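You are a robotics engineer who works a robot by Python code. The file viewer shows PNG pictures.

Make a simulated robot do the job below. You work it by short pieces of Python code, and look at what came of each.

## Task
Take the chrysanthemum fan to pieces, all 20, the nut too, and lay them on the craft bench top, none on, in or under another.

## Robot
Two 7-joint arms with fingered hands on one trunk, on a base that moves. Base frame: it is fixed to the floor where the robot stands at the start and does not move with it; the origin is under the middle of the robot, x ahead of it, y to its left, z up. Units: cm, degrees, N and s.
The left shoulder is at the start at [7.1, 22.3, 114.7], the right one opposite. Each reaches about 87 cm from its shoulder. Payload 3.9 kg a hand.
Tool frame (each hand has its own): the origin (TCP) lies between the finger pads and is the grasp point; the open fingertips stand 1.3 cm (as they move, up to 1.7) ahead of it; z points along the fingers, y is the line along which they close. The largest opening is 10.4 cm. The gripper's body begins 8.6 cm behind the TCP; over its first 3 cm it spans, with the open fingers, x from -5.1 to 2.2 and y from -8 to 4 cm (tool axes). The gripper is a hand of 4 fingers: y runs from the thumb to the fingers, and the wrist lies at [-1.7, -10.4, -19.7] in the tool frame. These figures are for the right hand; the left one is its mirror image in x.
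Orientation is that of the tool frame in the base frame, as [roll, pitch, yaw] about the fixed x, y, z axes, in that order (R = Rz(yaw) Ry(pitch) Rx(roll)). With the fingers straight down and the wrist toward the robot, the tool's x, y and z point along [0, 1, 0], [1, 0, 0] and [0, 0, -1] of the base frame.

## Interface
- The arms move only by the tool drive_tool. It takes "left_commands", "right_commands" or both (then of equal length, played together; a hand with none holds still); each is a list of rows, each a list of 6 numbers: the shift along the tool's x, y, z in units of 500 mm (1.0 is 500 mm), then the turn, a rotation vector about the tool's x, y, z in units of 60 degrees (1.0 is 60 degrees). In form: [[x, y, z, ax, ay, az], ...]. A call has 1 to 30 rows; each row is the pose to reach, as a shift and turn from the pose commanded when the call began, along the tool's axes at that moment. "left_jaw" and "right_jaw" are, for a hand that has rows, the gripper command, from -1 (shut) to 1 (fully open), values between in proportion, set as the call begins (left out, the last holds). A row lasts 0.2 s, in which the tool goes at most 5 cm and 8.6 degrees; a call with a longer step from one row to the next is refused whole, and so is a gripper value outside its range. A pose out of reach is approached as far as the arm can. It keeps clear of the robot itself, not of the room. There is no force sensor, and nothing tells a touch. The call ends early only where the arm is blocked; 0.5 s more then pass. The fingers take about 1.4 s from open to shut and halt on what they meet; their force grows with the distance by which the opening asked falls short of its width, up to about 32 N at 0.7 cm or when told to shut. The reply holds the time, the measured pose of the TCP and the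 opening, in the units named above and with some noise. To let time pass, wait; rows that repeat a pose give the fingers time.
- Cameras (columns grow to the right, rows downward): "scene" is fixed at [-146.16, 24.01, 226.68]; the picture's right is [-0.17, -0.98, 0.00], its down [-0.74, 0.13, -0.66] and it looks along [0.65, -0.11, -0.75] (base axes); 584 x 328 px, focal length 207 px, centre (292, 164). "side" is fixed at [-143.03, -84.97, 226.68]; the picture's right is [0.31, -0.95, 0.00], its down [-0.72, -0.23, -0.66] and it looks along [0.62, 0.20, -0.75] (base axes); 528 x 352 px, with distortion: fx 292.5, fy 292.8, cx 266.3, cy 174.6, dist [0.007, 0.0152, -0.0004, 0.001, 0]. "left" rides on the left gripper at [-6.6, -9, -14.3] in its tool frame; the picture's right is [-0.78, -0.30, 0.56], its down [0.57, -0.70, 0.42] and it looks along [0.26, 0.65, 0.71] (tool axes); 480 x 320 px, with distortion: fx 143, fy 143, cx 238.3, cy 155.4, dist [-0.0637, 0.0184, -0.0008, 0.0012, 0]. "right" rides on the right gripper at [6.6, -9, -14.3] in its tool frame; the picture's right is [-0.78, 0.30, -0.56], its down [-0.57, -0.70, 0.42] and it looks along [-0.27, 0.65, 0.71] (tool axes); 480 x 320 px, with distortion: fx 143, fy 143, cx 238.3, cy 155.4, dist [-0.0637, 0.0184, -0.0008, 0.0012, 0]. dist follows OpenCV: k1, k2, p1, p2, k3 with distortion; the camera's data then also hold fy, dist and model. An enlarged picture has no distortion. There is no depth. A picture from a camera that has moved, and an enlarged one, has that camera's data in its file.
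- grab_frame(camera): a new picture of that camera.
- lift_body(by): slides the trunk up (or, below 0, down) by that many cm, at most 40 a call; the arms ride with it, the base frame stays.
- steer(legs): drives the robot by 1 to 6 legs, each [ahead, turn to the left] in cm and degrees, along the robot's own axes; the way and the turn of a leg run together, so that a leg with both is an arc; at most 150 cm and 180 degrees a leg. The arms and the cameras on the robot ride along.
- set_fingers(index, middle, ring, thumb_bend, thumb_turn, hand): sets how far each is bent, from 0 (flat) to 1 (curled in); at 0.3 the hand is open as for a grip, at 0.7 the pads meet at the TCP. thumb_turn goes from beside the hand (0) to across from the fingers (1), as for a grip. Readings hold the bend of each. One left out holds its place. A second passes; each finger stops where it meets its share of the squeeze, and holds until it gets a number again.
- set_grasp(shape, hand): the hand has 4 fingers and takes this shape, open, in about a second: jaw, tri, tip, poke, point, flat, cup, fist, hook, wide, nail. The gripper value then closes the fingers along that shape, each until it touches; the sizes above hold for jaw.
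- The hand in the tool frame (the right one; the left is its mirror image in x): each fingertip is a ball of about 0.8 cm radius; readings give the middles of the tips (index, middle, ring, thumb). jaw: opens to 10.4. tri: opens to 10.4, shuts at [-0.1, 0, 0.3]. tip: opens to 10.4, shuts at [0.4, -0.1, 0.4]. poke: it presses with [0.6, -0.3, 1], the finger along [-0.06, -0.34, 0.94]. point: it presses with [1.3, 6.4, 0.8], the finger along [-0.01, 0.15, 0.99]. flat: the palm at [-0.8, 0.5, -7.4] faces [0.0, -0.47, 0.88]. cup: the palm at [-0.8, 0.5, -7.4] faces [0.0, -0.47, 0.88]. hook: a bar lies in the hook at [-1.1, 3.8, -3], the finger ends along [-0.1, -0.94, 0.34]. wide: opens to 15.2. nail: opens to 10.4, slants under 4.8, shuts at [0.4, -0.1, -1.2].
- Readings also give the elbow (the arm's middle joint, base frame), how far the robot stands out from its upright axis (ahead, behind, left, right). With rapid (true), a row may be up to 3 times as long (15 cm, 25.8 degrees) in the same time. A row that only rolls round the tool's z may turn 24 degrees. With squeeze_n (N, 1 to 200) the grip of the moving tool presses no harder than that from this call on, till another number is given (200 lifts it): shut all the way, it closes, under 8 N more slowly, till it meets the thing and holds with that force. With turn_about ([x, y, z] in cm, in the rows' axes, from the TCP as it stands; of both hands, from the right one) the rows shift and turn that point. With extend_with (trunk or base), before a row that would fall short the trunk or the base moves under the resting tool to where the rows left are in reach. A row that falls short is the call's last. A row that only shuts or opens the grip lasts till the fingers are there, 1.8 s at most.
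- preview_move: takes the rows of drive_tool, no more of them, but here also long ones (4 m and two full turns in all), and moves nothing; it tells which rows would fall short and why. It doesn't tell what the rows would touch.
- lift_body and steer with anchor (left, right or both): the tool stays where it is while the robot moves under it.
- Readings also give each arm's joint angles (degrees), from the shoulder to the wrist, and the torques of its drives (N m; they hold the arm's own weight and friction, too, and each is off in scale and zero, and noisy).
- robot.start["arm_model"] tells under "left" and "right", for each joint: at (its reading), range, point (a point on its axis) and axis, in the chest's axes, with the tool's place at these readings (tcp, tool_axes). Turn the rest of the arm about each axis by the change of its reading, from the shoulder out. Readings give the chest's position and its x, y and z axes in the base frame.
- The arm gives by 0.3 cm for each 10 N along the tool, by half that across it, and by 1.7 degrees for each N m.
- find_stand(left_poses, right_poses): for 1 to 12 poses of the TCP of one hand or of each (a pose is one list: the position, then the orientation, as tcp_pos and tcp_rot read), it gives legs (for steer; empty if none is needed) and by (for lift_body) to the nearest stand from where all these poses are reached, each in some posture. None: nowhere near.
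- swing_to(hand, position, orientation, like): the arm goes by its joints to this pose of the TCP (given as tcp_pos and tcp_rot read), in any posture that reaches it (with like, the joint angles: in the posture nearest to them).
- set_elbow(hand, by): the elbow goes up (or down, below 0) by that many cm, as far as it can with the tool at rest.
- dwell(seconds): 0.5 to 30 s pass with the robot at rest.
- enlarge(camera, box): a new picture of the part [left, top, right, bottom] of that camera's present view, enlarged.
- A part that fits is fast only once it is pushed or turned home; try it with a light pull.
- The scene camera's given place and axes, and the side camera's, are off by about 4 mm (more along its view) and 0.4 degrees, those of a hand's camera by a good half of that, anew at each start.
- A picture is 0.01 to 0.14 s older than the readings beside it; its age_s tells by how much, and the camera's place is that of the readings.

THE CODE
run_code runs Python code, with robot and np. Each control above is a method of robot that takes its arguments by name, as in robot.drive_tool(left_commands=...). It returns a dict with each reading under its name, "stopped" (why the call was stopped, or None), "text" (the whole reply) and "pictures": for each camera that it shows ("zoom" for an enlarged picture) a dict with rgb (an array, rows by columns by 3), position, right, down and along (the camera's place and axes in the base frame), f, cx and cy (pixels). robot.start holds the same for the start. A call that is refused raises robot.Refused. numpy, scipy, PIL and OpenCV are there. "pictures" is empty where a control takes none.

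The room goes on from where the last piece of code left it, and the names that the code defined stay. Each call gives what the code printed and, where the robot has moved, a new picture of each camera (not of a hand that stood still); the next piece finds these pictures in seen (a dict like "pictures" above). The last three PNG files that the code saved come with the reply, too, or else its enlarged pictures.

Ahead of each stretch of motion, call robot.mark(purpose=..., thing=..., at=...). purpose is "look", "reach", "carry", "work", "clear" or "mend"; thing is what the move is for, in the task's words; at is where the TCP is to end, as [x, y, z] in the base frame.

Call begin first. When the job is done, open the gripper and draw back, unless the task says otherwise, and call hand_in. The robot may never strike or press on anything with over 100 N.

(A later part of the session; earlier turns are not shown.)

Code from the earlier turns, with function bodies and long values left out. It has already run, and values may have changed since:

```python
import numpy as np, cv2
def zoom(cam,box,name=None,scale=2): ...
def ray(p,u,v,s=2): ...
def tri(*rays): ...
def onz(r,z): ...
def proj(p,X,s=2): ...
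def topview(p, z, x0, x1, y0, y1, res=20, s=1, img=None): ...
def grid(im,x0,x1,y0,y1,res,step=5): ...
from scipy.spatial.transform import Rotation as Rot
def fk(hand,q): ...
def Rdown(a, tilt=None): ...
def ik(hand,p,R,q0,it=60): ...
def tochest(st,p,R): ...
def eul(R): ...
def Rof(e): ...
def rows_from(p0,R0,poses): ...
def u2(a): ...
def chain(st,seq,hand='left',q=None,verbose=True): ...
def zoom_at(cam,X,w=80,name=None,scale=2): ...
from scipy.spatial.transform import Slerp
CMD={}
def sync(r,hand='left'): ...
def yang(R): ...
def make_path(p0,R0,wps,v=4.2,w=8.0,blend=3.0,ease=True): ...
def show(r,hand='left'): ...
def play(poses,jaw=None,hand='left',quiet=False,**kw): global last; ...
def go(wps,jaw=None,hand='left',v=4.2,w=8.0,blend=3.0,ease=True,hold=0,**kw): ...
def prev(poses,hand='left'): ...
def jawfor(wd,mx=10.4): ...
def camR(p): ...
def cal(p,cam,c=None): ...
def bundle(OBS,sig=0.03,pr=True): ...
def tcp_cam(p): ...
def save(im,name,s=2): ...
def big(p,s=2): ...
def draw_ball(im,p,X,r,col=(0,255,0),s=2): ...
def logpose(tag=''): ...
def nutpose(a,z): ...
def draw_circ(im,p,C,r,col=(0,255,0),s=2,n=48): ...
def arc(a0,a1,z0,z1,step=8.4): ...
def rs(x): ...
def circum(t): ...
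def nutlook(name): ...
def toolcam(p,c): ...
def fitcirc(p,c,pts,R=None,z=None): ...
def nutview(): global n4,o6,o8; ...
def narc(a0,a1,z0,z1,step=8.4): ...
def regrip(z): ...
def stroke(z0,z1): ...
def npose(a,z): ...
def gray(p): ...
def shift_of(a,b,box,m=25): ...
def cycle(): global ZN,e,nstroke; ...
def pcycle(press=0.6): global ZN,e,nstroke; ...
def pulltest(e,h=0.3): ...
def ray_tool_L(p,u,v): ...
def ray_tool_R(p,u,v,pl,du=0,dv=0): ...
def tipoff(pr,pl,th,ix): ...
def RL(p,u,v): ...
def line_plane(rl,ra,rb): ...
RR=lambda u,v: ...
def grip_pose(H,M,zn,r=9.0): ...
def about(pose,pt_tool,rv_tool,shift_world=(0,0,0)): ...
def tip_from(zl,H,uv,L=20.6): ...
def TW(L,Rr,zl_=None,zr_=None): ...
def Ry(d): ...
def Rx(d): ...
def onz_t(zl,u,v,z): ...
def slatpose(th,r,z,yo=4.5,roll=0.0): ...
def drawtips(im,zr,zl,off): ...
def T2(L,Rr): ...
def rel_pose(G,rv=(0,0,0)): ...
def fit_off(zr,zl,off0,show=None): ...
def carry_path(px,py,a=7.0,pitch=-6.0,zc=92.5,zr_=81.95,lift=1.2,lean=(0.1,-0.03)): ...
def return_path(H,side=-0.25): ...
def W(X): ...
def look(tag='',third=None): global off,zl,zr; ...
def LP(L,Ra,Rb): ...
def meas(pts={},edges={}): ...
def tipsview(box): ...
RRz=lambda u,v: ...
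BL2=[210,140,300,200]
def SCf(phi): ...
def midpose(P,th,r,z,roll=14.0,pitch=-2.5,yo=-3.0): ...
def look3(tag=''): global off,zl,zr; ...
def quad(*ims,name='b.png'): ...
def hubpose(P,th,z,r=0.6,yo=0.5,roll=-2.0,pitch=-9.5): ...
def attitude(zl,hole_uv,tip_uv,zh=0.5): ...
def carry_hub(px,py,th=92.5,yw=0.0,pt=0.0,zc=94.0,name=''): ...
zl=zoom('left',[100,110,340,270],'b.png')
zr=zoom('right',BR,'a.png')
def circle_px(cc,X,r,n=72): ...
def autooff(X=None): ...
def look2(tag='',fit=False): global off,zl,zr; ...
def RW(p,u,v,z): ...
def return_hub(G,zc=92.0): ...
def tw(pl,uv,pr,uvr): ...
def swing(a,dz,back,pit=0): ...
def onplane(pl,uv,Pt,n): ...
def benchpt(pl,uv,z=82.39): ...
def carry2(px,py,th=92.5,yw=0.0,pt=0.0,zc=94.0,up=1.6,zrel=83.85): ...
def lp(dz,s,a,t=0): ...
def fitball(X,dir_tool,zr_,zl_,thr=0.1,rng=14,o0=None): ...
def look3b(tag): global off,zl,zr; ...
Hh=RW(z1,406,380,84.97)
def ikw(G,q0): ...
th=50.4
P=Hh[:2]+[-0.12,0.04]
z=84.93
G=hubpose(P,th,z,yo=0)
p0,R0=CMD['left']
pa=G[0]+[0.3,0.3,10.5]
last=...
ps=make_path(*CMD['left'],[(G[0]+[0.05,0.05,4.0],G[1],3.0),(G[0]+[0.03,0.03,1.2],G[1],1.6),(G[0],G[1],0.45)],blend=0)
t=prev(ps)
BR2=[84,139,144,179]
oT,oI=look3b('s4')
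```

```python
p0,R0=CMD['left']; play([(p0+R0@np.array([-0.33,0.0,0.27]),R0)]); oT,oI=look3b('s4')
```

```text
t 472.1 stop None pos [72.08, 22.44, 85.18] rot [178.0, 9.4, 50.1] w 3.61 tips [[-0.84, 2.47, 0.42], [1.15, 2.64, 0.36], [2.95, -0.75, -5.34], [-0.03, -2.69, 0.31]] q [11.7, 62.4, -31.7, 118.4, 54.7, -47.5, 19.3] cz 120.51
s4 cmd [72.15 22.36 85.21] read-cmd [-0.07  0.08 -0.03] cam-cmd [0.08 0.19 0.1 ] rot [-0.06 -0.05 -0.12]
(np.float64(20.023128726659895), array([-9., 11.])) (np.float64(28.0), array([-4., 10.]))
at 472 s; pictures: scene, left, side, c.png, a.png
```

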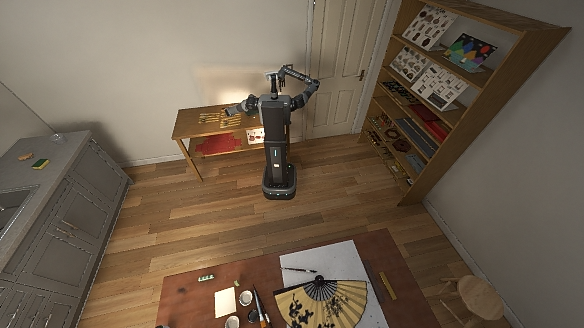

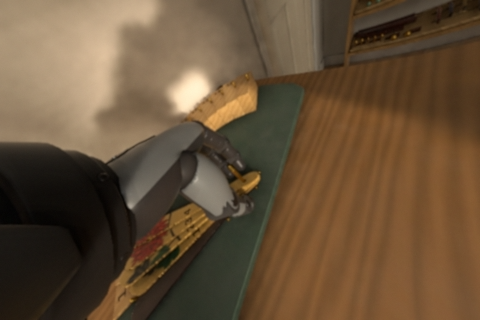

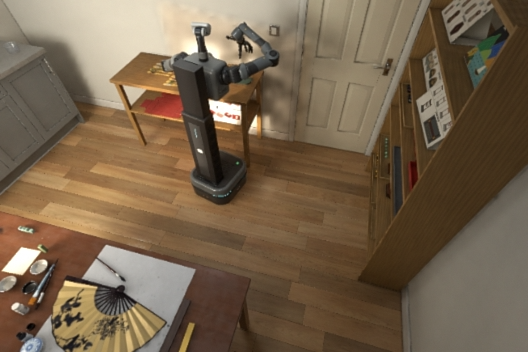

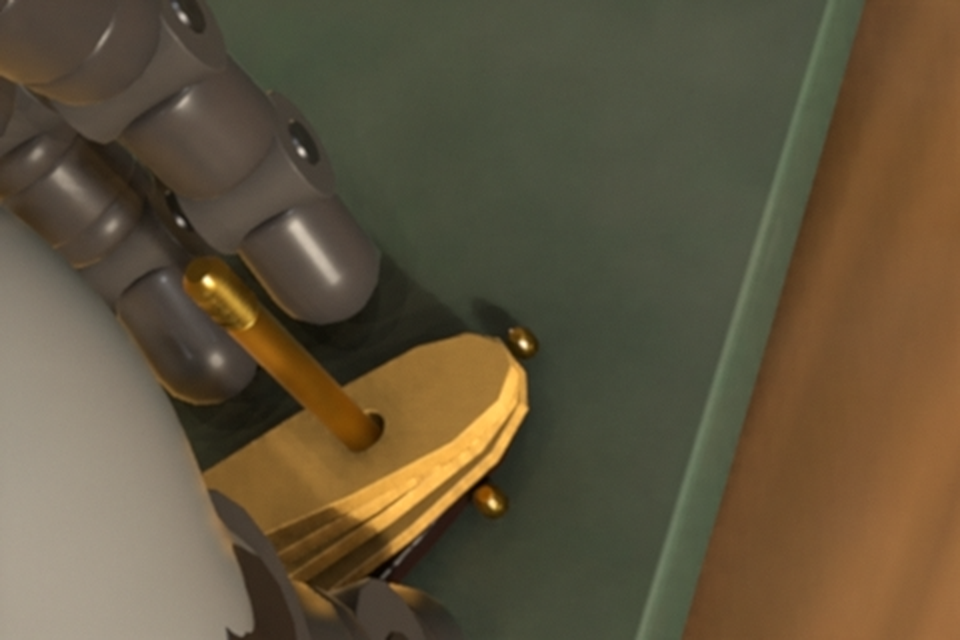

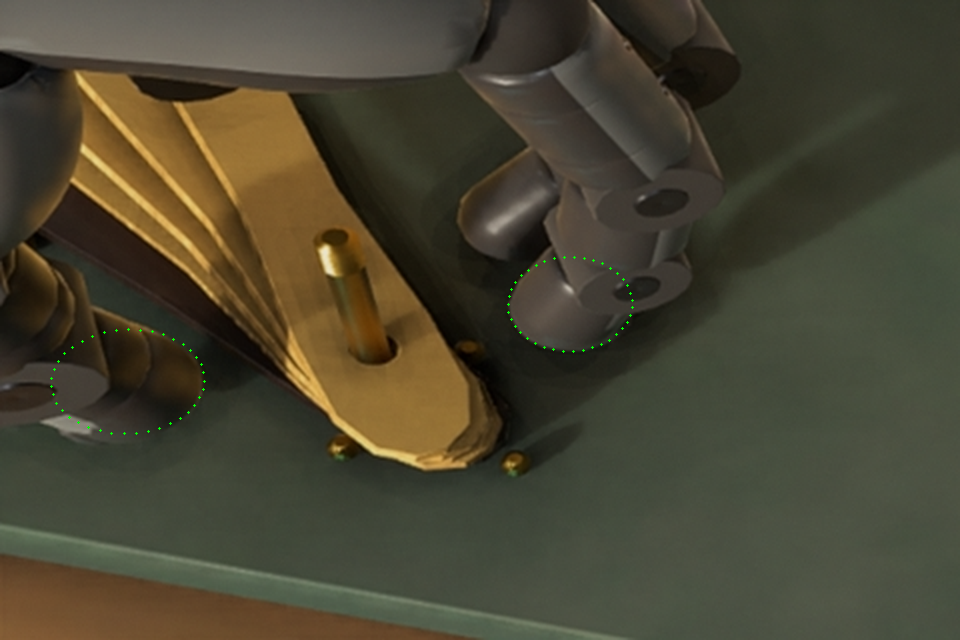

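```python
for o in (oI,oT):
    off=o; m=meas({'hole':((362,430),(372,349))})
if 0.44<m['hole'][2]<0.63:
    play([CMD['left']],jaw=-1,squeeze_n=6); look2('s4 shut')
```

```text
hole [-0.59  0.02  0.47] [0.03, 0.03] [71.76 21.83 84.85]
hole [-0.55  0.08  0.56] [0.04, 0.04] [71.83 21.81 84.75]
t 473.6 stop None pos [72.11, 22.45, 85.19] rot [178.0, 9.4, 50.3] w 1.23 tips [[-0.84, 1.32, 0.38], [1.1, 1.32, 0.29], [2.96, -0.69, -5.44], [0.05, -1.58, 0.27]] q [11.7, 62.4, -31.7, 118.4, 54.8, -47.5, 19.3] cz 120.51
s4 shut cmd [72.15 22.36 85.21] read-cmd [-0.04  0.09 -0.02] cam-cmd [0.1  0.2  0.11] rot [-0.06 -0.04 -0.1 ]
at 474 s; pictures: scene, left, side, a.png, c.png
```

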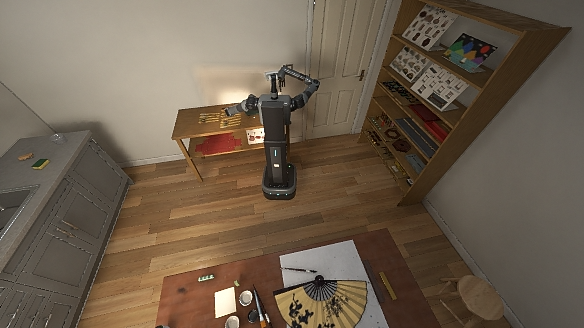

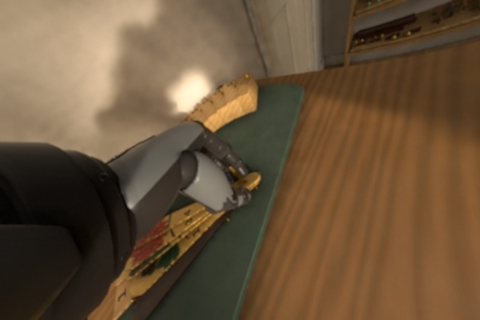

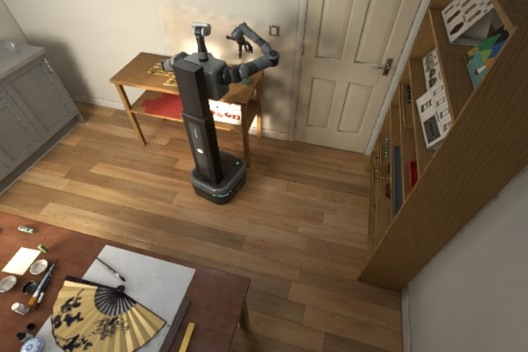

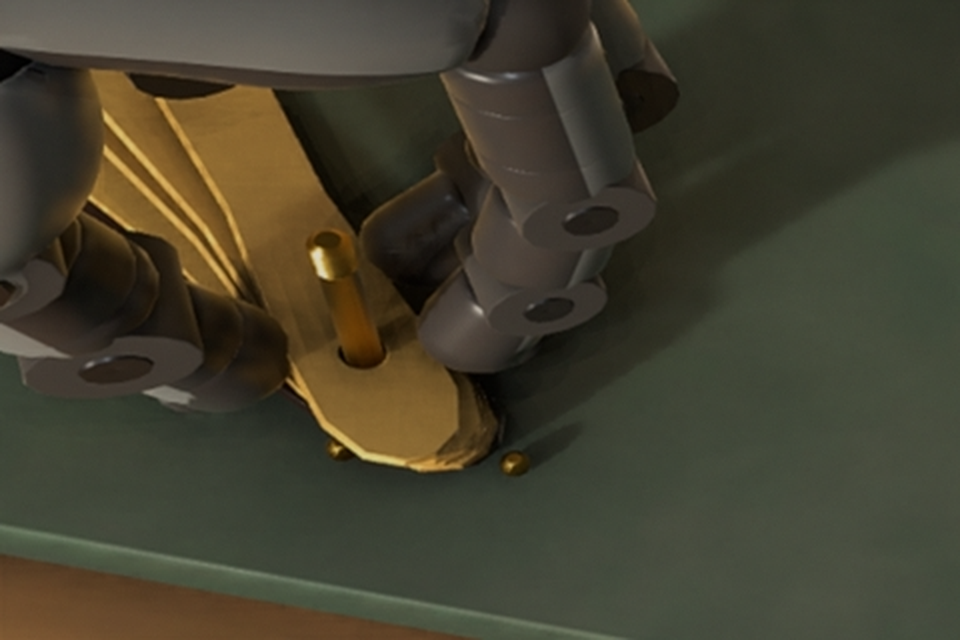

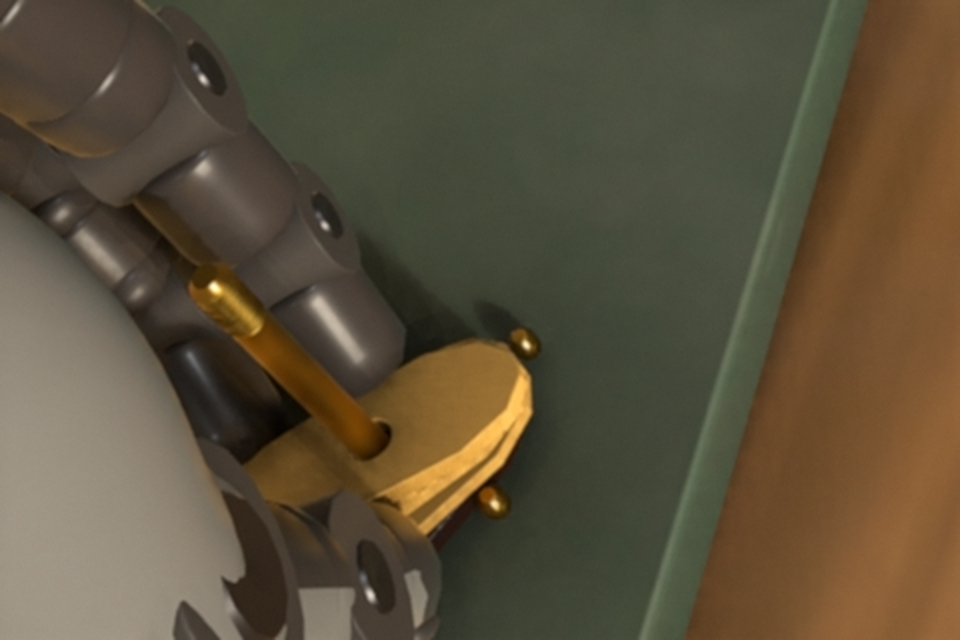

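```python
g0=CMD['left']; e=np.r_[u2(th),0]; ey=np.r_[u2(th-90),0]
ps=[lp(0.2,-0.07,2.2,0.06),lp(0.7,-0.09,4.5,0.1),lp(1.4,-0.03,6.3,0.11),lp(2.1,0.04,7.2,0.11),lp(2.7,0.07,7.5,0.11)]
robot.mark(purpose='work',thing='slat 4 off the post',at=(g0[0]+[0,0,3.9]).round(1).tolist())
play(ps); look2('s4 up')
```

```text
t 475.0 stop None pos [72.25, 22.3, 87.86] rot [178.1, 2.1, 50.8] w 1.0 tips [[-0.77, 1.28, 0.28], [1.14, 1.08, 0.4], [2.97, -0.43, -6.38], [0.02, -1.15, 0.18]] q [13.0, 63.0, -32.1, 123.3, 45.3, -53.4, 25.0] cz 120.51
s4 up cmd [72.24 22.29 87.99] read-cmd [ 0.01  0.01 -0.13] cam-cmd [ 0.08  0.04 -0.04] rot [0.04 0.21 0.03]
at 475 s; pictures: scene, left, side, a.png, c.png
```

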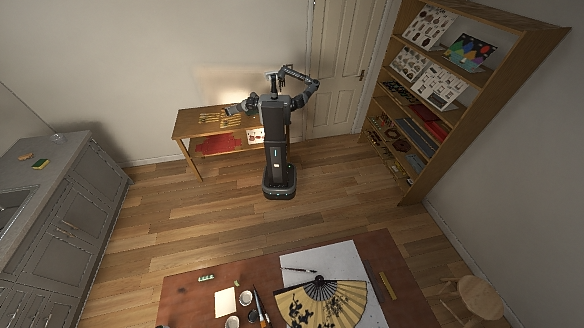

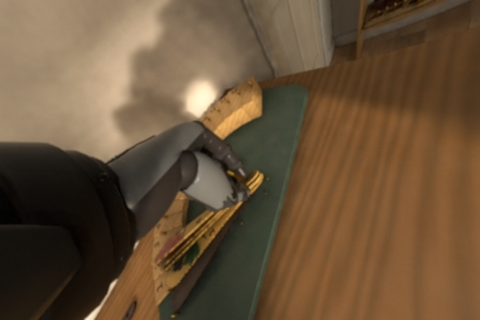

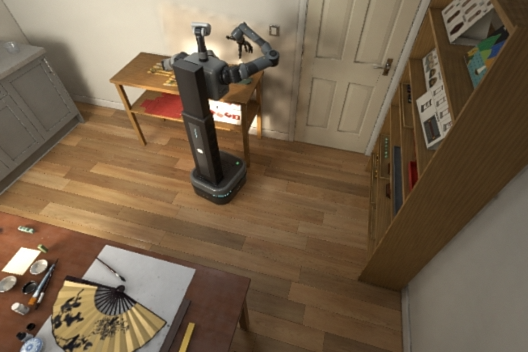

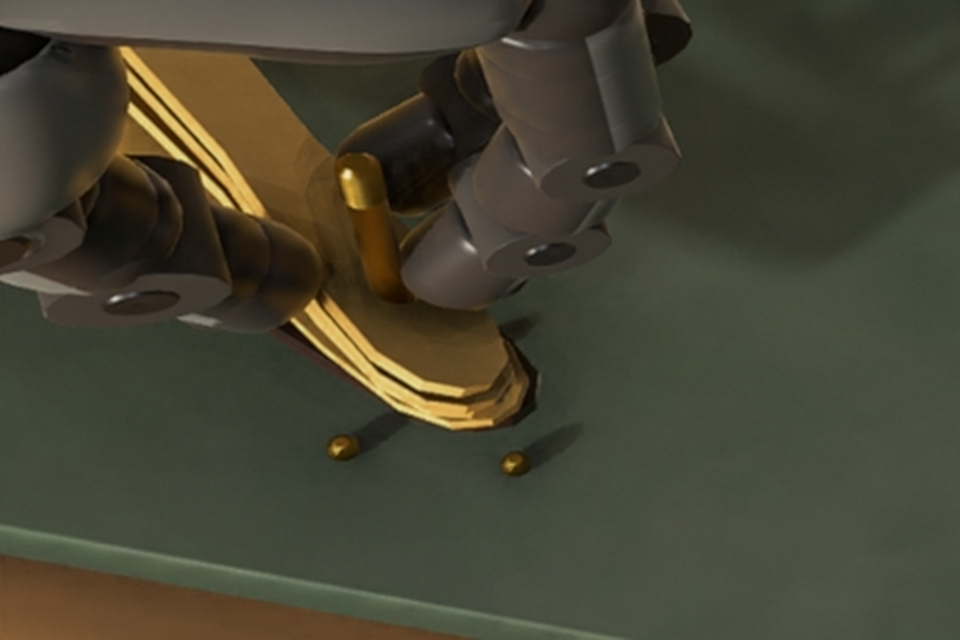

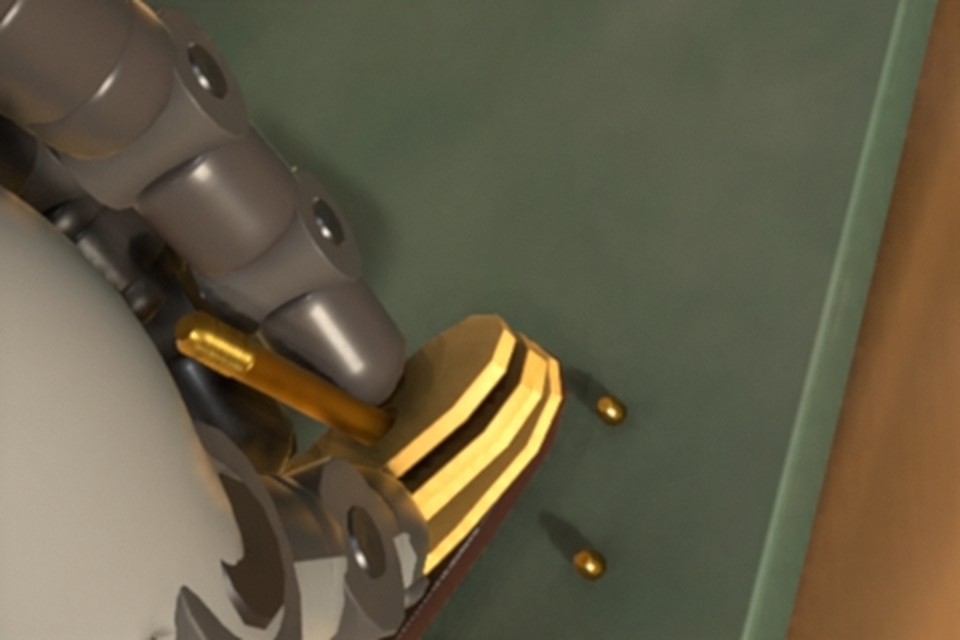

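```python
fi=fitball(np.array([-0.8,1.28,0.35]),[0,-0.8,0.5],zr,zl,0.3,o0=np.array([-5.,10])); print(fi); off=fi[1]+[-5,0]
m=meas({'hole':((378,428),(393,292)),'top':((185,333),(357,163)),'pinB':((608,408),(513,461)),'pinC':((587,562),(341,445))})
za=zoom('right',[96,144,126,174],'a.png'); zb=zoom('left',[130,140,310,320],'c.png'); z2=zoom('right',[0,70,165,180],'b.png')
```

```text
(np.float64(25.76173465421055), array([-16.,   8.]))
hole [-0.5   0.41  1.32] [0.01, 0.01] [72.24 21.58 86.71]
top [-0.18  0.61 -2.22] [0.0, 0.0] [72.58 21.87 90.24]
pinB [-2.4   0.83  4.87] [0.04, 0.04] [71.38 19.67 83.24]
pinC [-1.19 -0.99  4.76] [0.03, 0.03] [70.74 21.77 83.25]
at 475 s; pictures: a.png, c.png, b.png
```

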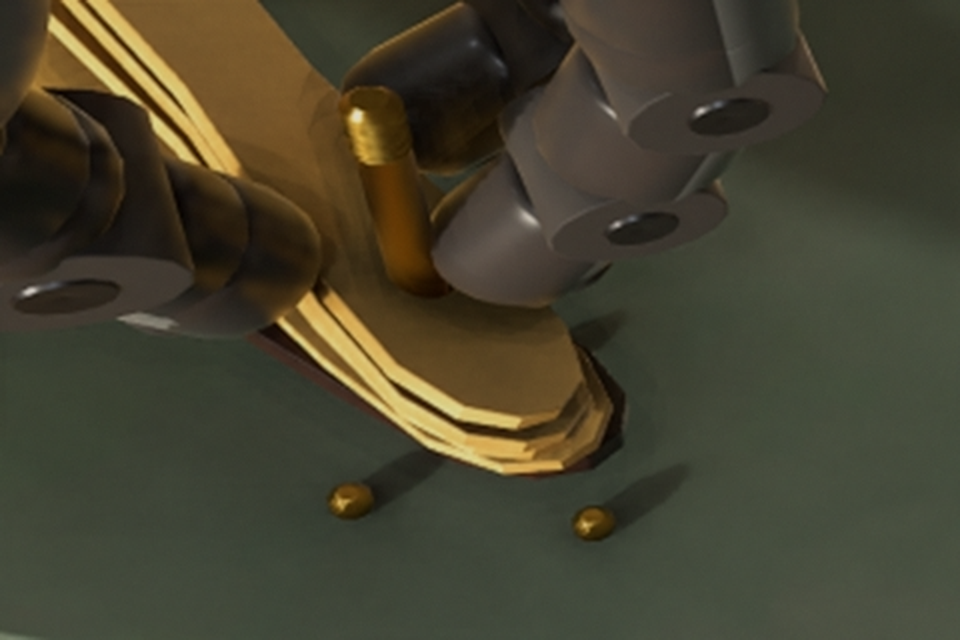

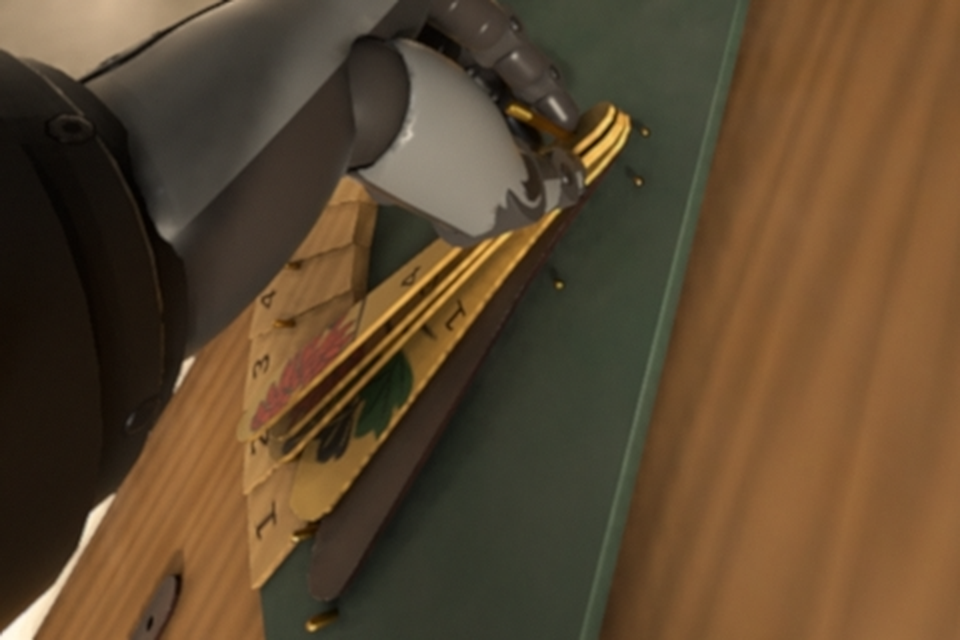

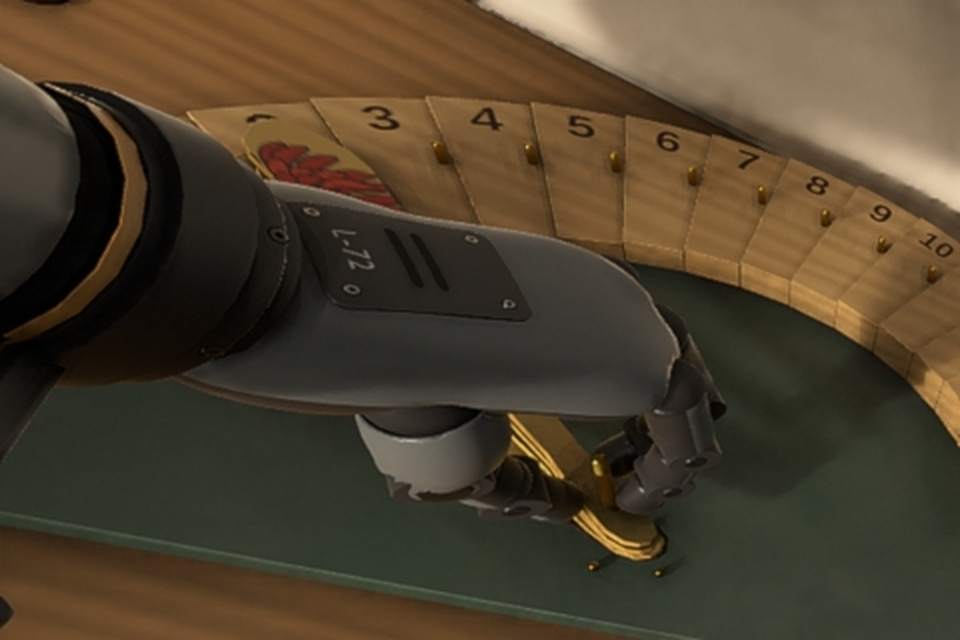

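```python
print('seat hole',RW(zr,372,349,84.97),'seat top',RW(zr,335,237,88.95))
for h in (1.3,1.45,1.6):
    T_=RW(zr,357,163,88.95+h); H_=RW(zr,393,292,88.95+h-3.53); ax=(T_-H_)/np.linalg.norm(T_-H_)
    print(h,T_,H_,'foot',(T_-ax*5.5).round(2),'guard butt',RW(zr,538,385,83.7+h*1.1),RW(zr,510,428,83.7))
for nm,uv in [('A',(471,347)),('B',(514,461)),('C',(341,446))]: print(nm,RW(zr,*uv,83.75))
print(e,ey)
```

```text
seat hole [72.04 22.13 84.97] seat top [72.1  22.18 88.95]
1.3 [72.77 22.15 90.25] [72.41 21.87 86.72] foot [72.21 21.72 84.8 ] guard butt [72.33 19.95 85.13] [71.97 20.25 83.7 ]
1.45 [72.71 22.1  90.4 ] [72.36 21.82 86.87] foot [72.17 21.67 84.94] guard butt [72.27 19.9  85.3 ] [71.97 20.25 83.7 ]
1.6 [72.65 22.04 90.55] [72.31 21.78 87.02] foot [72.12 21.64 85.09] guard butt [72.22 19.86 85.46] [71.97 20.25 83.7 ]
A [73.04 21.42 83.75]
B [71.45 19.89 83.75]
C [70.79 21.95 83.75]
[0.63742399 0.77051324 0.        ] [ 0.77051324 -0.63742399  0.        ]
at 475 s; pictures: none, as the robot has not moved
```

```python
p0,R0=CMD['left']
ps=[(p0+np.array(d),R0) for d in ([-0.12,0.22,-0.25],[-0.22,0.4,-0.65],[-0.24,0.42,-1.05],[-0.24,0.42,-1.35],[-0.24,0.42,-1.6])]
robot.mark(purpose='mend',thing='the lifted stack, back into its seat',at=ps[-1][0].round(1).tolist())
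play(ps); look2('down'); zb=zoom('left',[130,140,310,320],'b.png')
```

```text
t 476.5 stop None pos [71.97, 22.65, 86.35] rot [178.1, 2.1, 50.7] w 0.99 tips [[-0.77, 1.28, 0.28], [1.14, 1.08, 0.4], [2.97, -0.43, -6.38], [0.02, -1.15, 0.18]] q [11.7, 62.3, -32.9, 122.0, 43.9, -51.6, 24.3] cz 120.51
down cmd [72.   22.71 86.39] read-cmd [-0.03 -0.06 -0.04] cam-cmd [ 0.06 -0.05  0.13] rot [0.01 0.2  0.05]
at 476 s; pictures: scene, left, side, a.png, c.png, b.png
```

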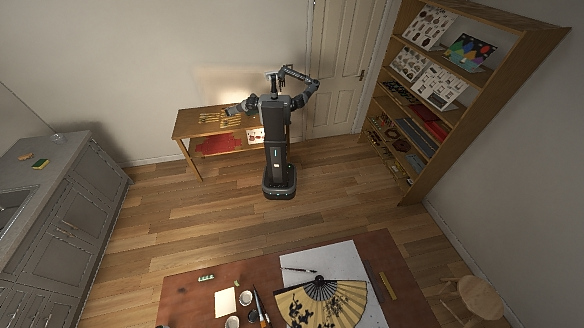

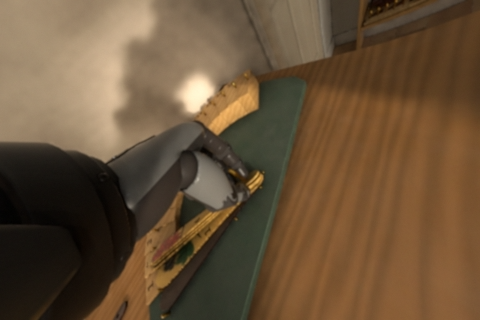

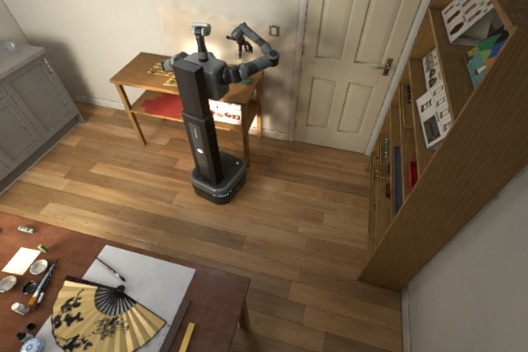

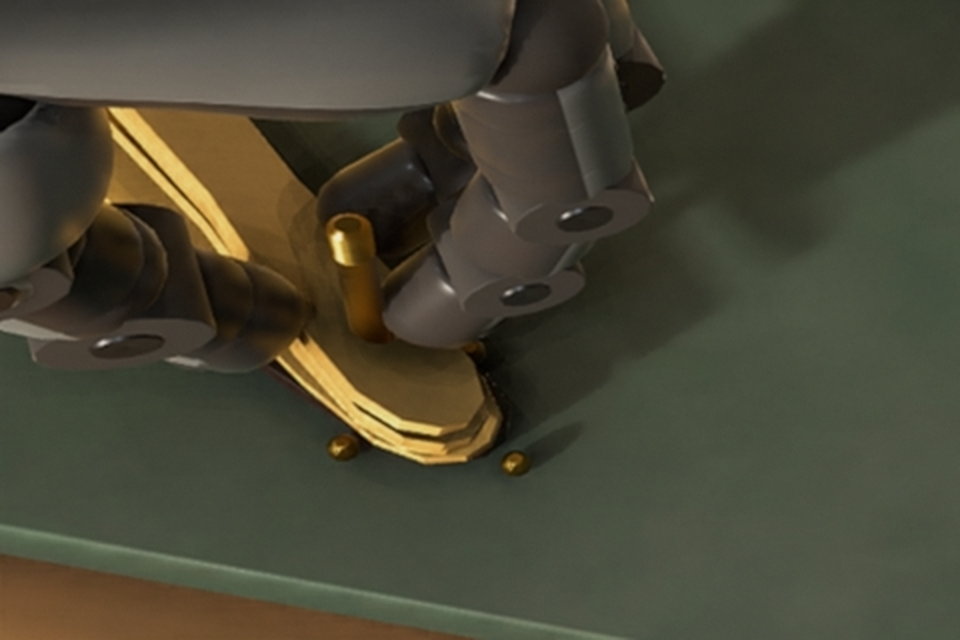

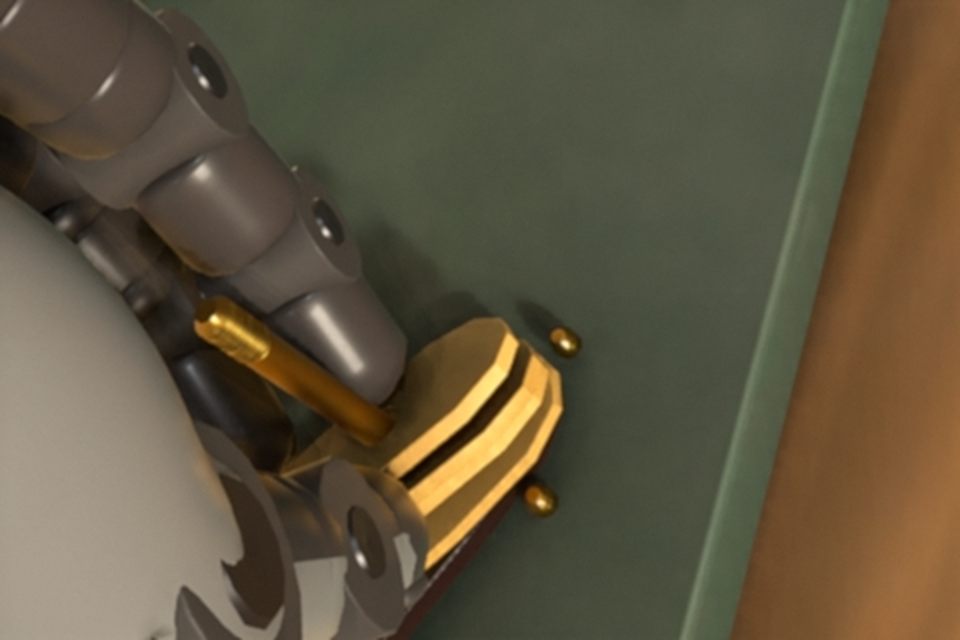

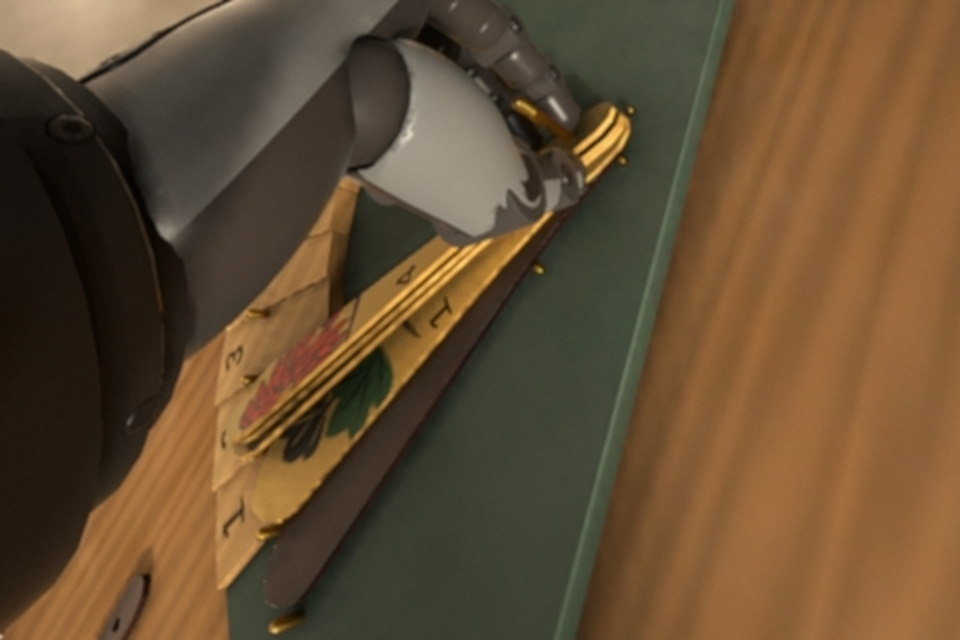

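```python
play([CMD['left']],jaw=jawfor(3.6)); oT,oI=look3b('open'); zb=zoom('left',[130,140,310,320],'b.png')
```

```text
t 478.0 stop None pos [71.98, 22.65, 86.33] rot [178.1, 2.1, 50.8] w 3.55 tips [[-0.95, 2.62, 0.38], [1.1, 2.54, 0.4], [2.99, -0.64, -5.45], [-0.03, -2.66, 0.27]] q [11.7, 62.3, -32.9, 122.0, 43.9, -51.6, 24.3] cz 120.51
open cmd [72.   22.71 86.39] read-cmd [-0.02 -0.06 -0.06] cam-cmd [ 0.08 -0.04  0.12] rot [0.03 0.22 0.06]
(np.float64(24.5685946176041), array([2., 7.])) (np.float64(27.93166275444569), array([2., 6.]))
at 478 s; pictures: scene, left, side, c.png, a.png, b.png
```

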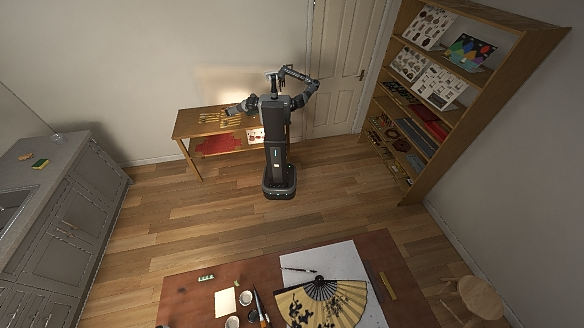

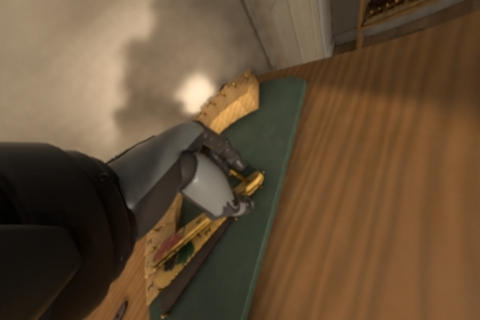

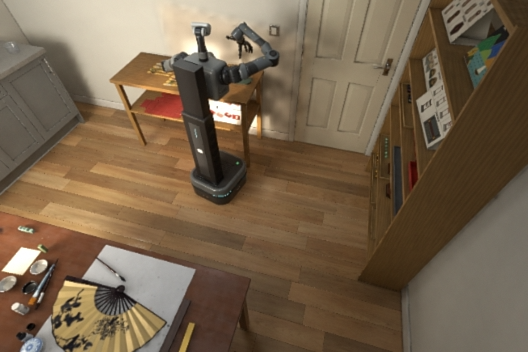

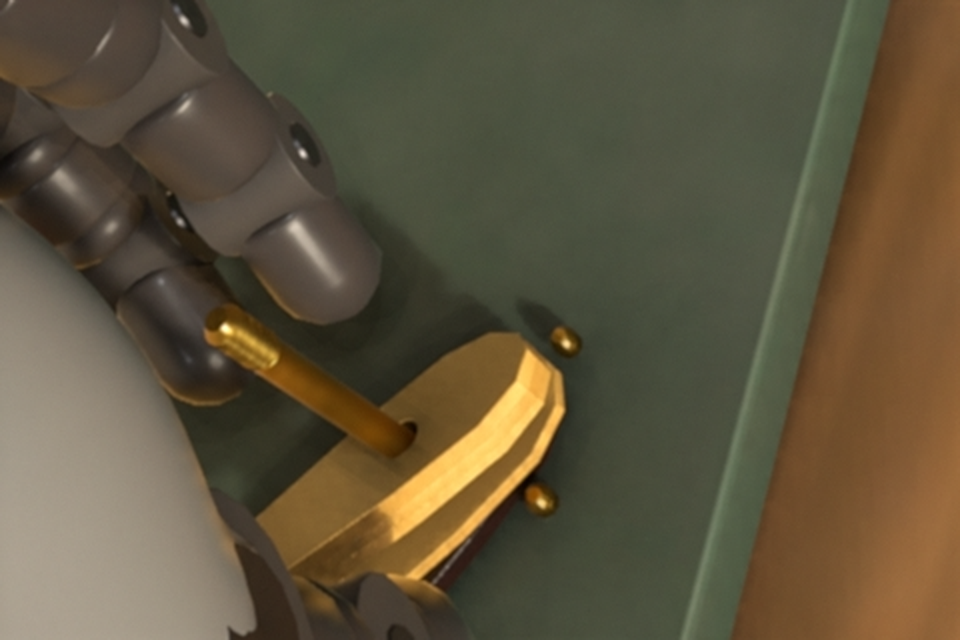

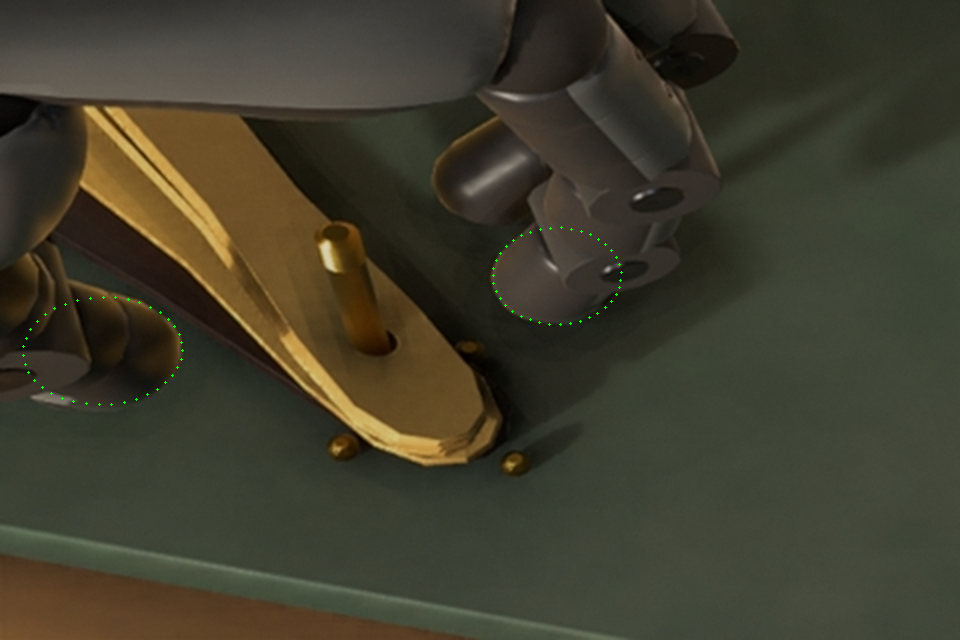

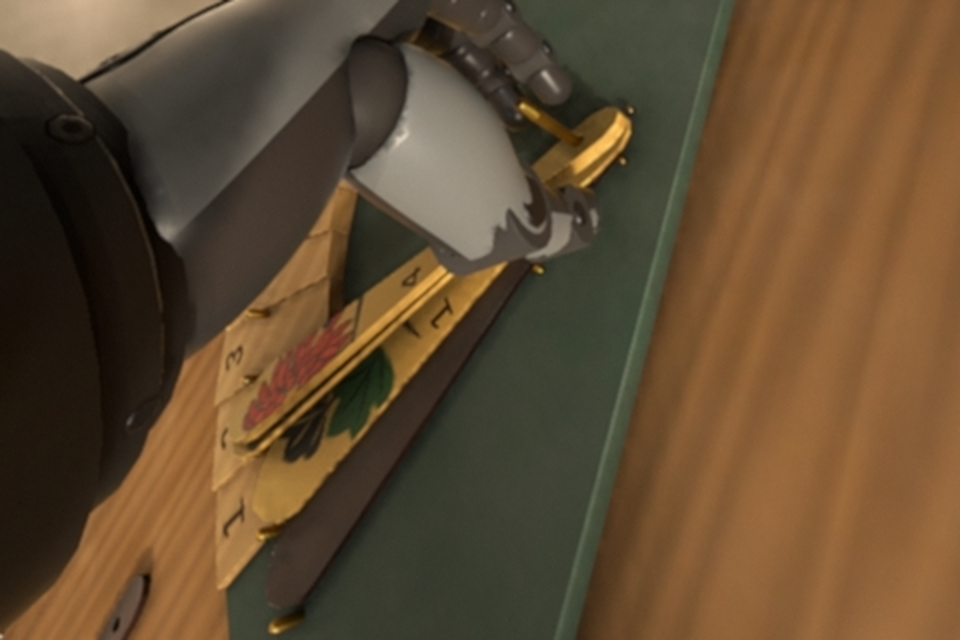

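```python
za=zoom('left',[175,240,235,300],'a.png'); zb=zoom('right',[98,148,122,172],'b.png'); zc=zoom('left',[232,168,268,198],'c.png')
for z_ in (za,zb,zc): print(z_['rgb'].shape)
```

```text
(320, 480, 3)
(320, 480, 3)
(320, 480, 3)
at 478 s; pictures: a.png, b.png, c.png
```

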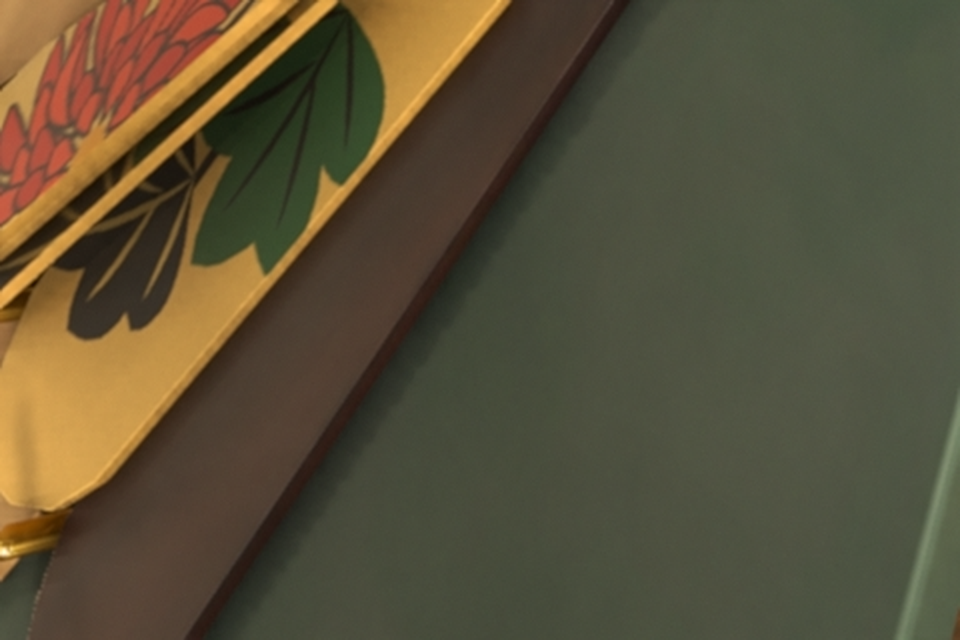

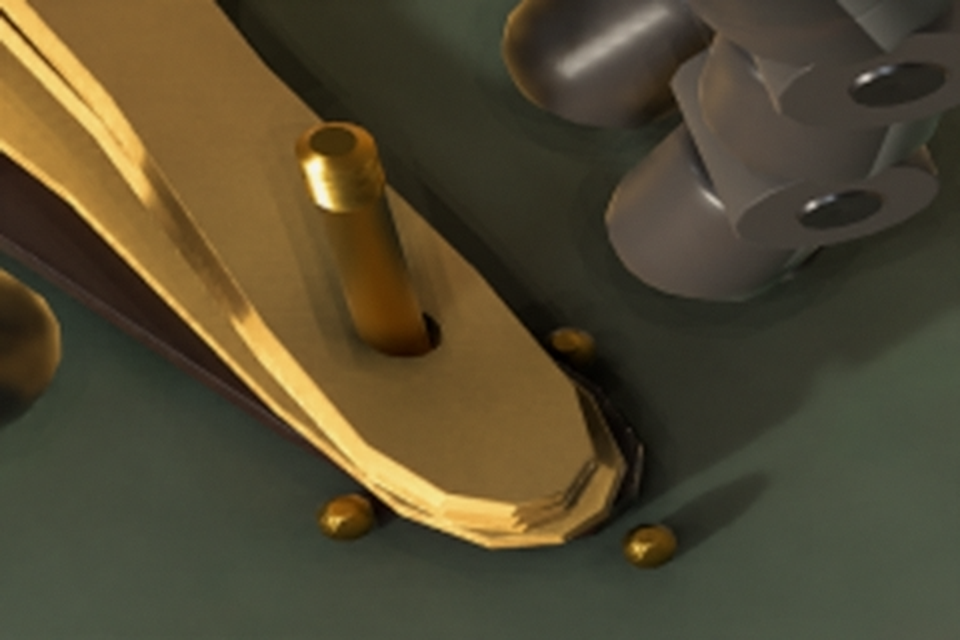

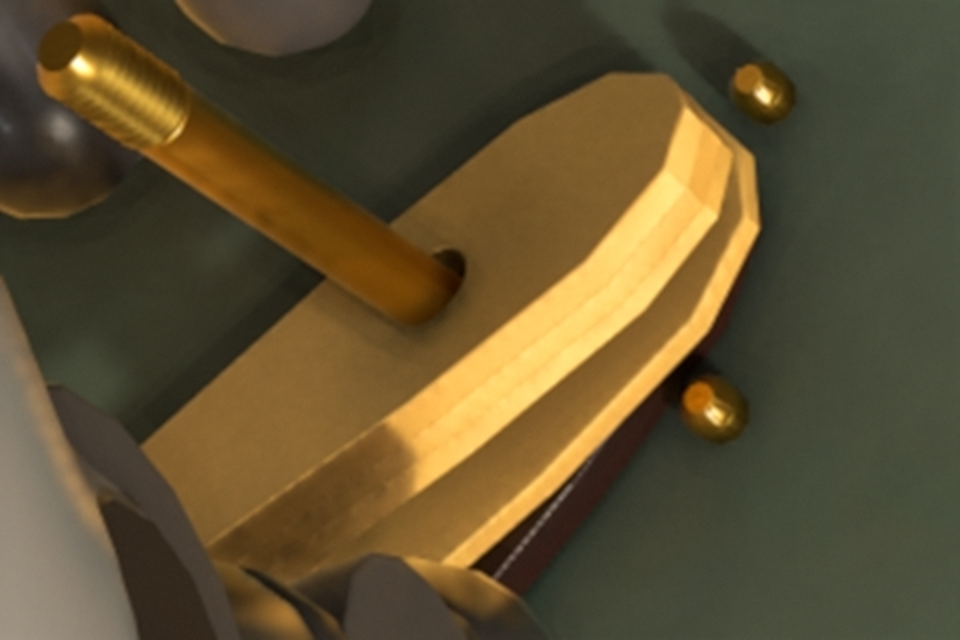

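```python
zd=zoom('left',[155,220,215,280],'a.png')
def tw2(pl,uv,pr,uvr,o):
    k=pr['f']/1030.1
    X,e_=tri(ray_tool_L(pl,*uv),ray_tool_R(pr,*uvr,pl,o[0]*k,o[1]*k)); return X,e_,W(X)
o=np.array([0.,6.5])
pts={'hole':((428,288),(402,335)),'L1 top':((578,268),(368,446)),'L2 top':((664,168),(444,496)),'L3':((688,103),(521,507)),'R1':((663,74),(563,492)),'R2':((610,74),(590,453)),'R3':((513,124),(578,386)),'neckL':((392,415),(250,309)),'post':((60,45),(333,142))}
Q={}
for k_,(a_,b_) in pts.items(): Q[k_]=tw2(zc,a_,zb,b_,o); print(k_,Q[k_])
```

```text
hole (array([-0.62,  0.19,  1.41]), [0.03, 0.03], array([71.76, 22.04, 85.01]))
L1 top (array([-1.66, -0.4 ,  1.17]), [0.01, 0.01], array([70.64, 21.62, 85.27]))
L2 top (array([-2.38, -0.13,  1.18]), [0.04, 0.04], array([70.39, 20.9 , 85.29]))
L3 (array([-2.62,  0.3 ,  1.42]), [0.05, 0.05], array([70.57, 20.43, 85.08]))
R1 (array([-2.55,  0.62,  1.51]), [0.03, 0.03], array([70.87, 20.27, 84.99]))
R2 (array([-2.19,  0.93,  1.68]), [0.04, 0.04], array([71.34, 20.35, 84.82]))
R3 (array([-1.43,  1.11,  1.83]), [0.03, 0.03], array([71.96, 20.81, 84.65]))
neckL (array([-0.22, -0.65,  0.97]), [0.08, 0.08], array([71.36, 22.9 , 85.41]))
post (array([-0.71,  0.29, -2.54]), [0.04, 0.04], array([71.76, 22.1 , 88.96]))
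at 478 s; pictures: a.png
```

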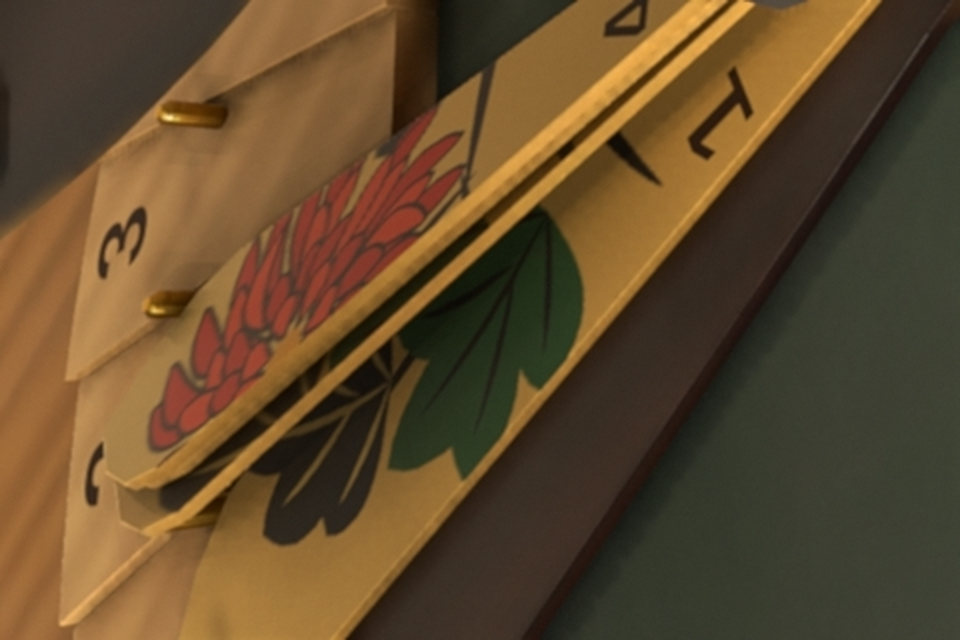

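```python
PW=np.array([Q[k_][2] for k_ in ('hole','L1 top','L2 top','L3','R1','R2','R3','neckL')]); c_=PW.mean(0)
n=np.linalg.svd(PW-c_)[2][2]; n*=np.sign(n[2]); print(n,((PW-c_)@n).round(2))
Tp=tip_from(zd,Q['hole'][0],(107,468)); Tw=W(Tp); d=(Tw-Q['hole'][2])/20.6; th=np.degrees(np.arctan2(d[1],d[0])); print(Tw,th,np.degrees(np.arcsin(d[2])))
ey=np.r_[u2(th-90),0]; e=np.r_[u2(th),0]; print('roll',np.degrees(np.arctan2(n@ey,n[2])),'pitch',np.degrees(np.arctan2(-n@e,n[2])))
print('butt dir',np.degrees(np.arctan2(*(Q['hole'][2]-Q['L3'][2]*0.5-Q['R1'][2]*0.5)[1::-1])))
def hubpose2(H,th,rs,r=0.55,zt=0.55,pitch=-9.5,ps_=0.0):
    Rs=Rdown(th-90)@Ry(ps_)@Rx(rs); R=Rs@Ry(pitch)@Rx(-2)
    return (np.array(H)-R@np.array([-r,0.03,zt]),R)
G=hubpose2(Q['hole'][2],th,22.5); print(G[0],prev([G]))
```

```text
[ 0.33577952 -0.20680903  0.91895709] [-0.01 -0.06  0.02 -0.02  0.04  0.02 -0.02  0.04]
[81.93 39.96 85.08] 60.42412213755743 0.19469477108847807
roll 23.21257732157057 pitch 0.8809029246769537
butt dir 58.39249775375093
[72.18279786 22.52789355 85.44485843] every row is in reach
left fingertips at the last pose, as now bent (base frame): [[73.8, 20.6, 84.3], [74.6, 22.3, 84.0], [75.0, 25.4, 90.3], [69.9, 23.7, 86.1]]
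at 478 s; pictures: scene, side
```

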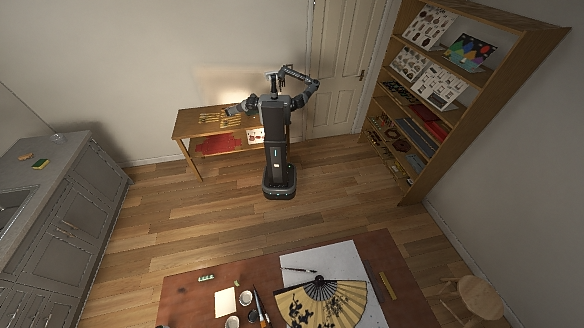

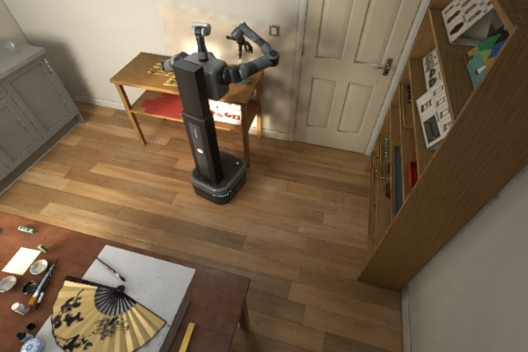

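```python
th=59.3; G=hubpose2(Q['hole'][2],th,23.0,pitch=-8.5,zt=0.58)
p0,R0=CMD['left']; sl=Slerp([0,1],Rot.from_matrix([R0,G[1]]))
ps=[(p0+(G[0]-p0)*a_+[0,0,dz_],sl([b_]).as_matrix()[0]) for a_,b_,dz_ in ((0.1,0.2,0.05),(0.25,0.45,0.1),(0.45,0.7,0.1),(0.65,0.9,0.1),(0.85,1.0,0.0),(1,1,0))]
t=prev(ps); assert 'every row' in t,t
robot.mark(purpose='mend',thing='slat 4, grip anew',at=G[0].round(1).tolist())
play(ps,jaw=jawfor(2.7))
logpose('s4b'); zr=zoom('right',BR2,'a.png'); zl=zoom('left',BL2,'c.png')
```

```text
t 479.6 stop None pos [72.12, 22.37, 85.35] rot [-158.9, 7.8, 62.6] w 2.72 tips [[-0.95, 2.14, 0.28], [1.13, 2.16, 0.35], [3.0, -0.7, -5.38], [0.06, -2.11, 0.38]] q [28.1, 55.5, -38.3, 109.4, 59.5, -75.3, 30.8] cz 120.51
s4b cmd [72.21 22.51 85.48] read-cmd [-0.09 -0.14 -0.13] cam-cmd [ 0.02 -0.15  0.07] rot [-0.13 -0.04  0.1 ]
at 480 s; pictures: scene, left, side, a.png, c.png
```

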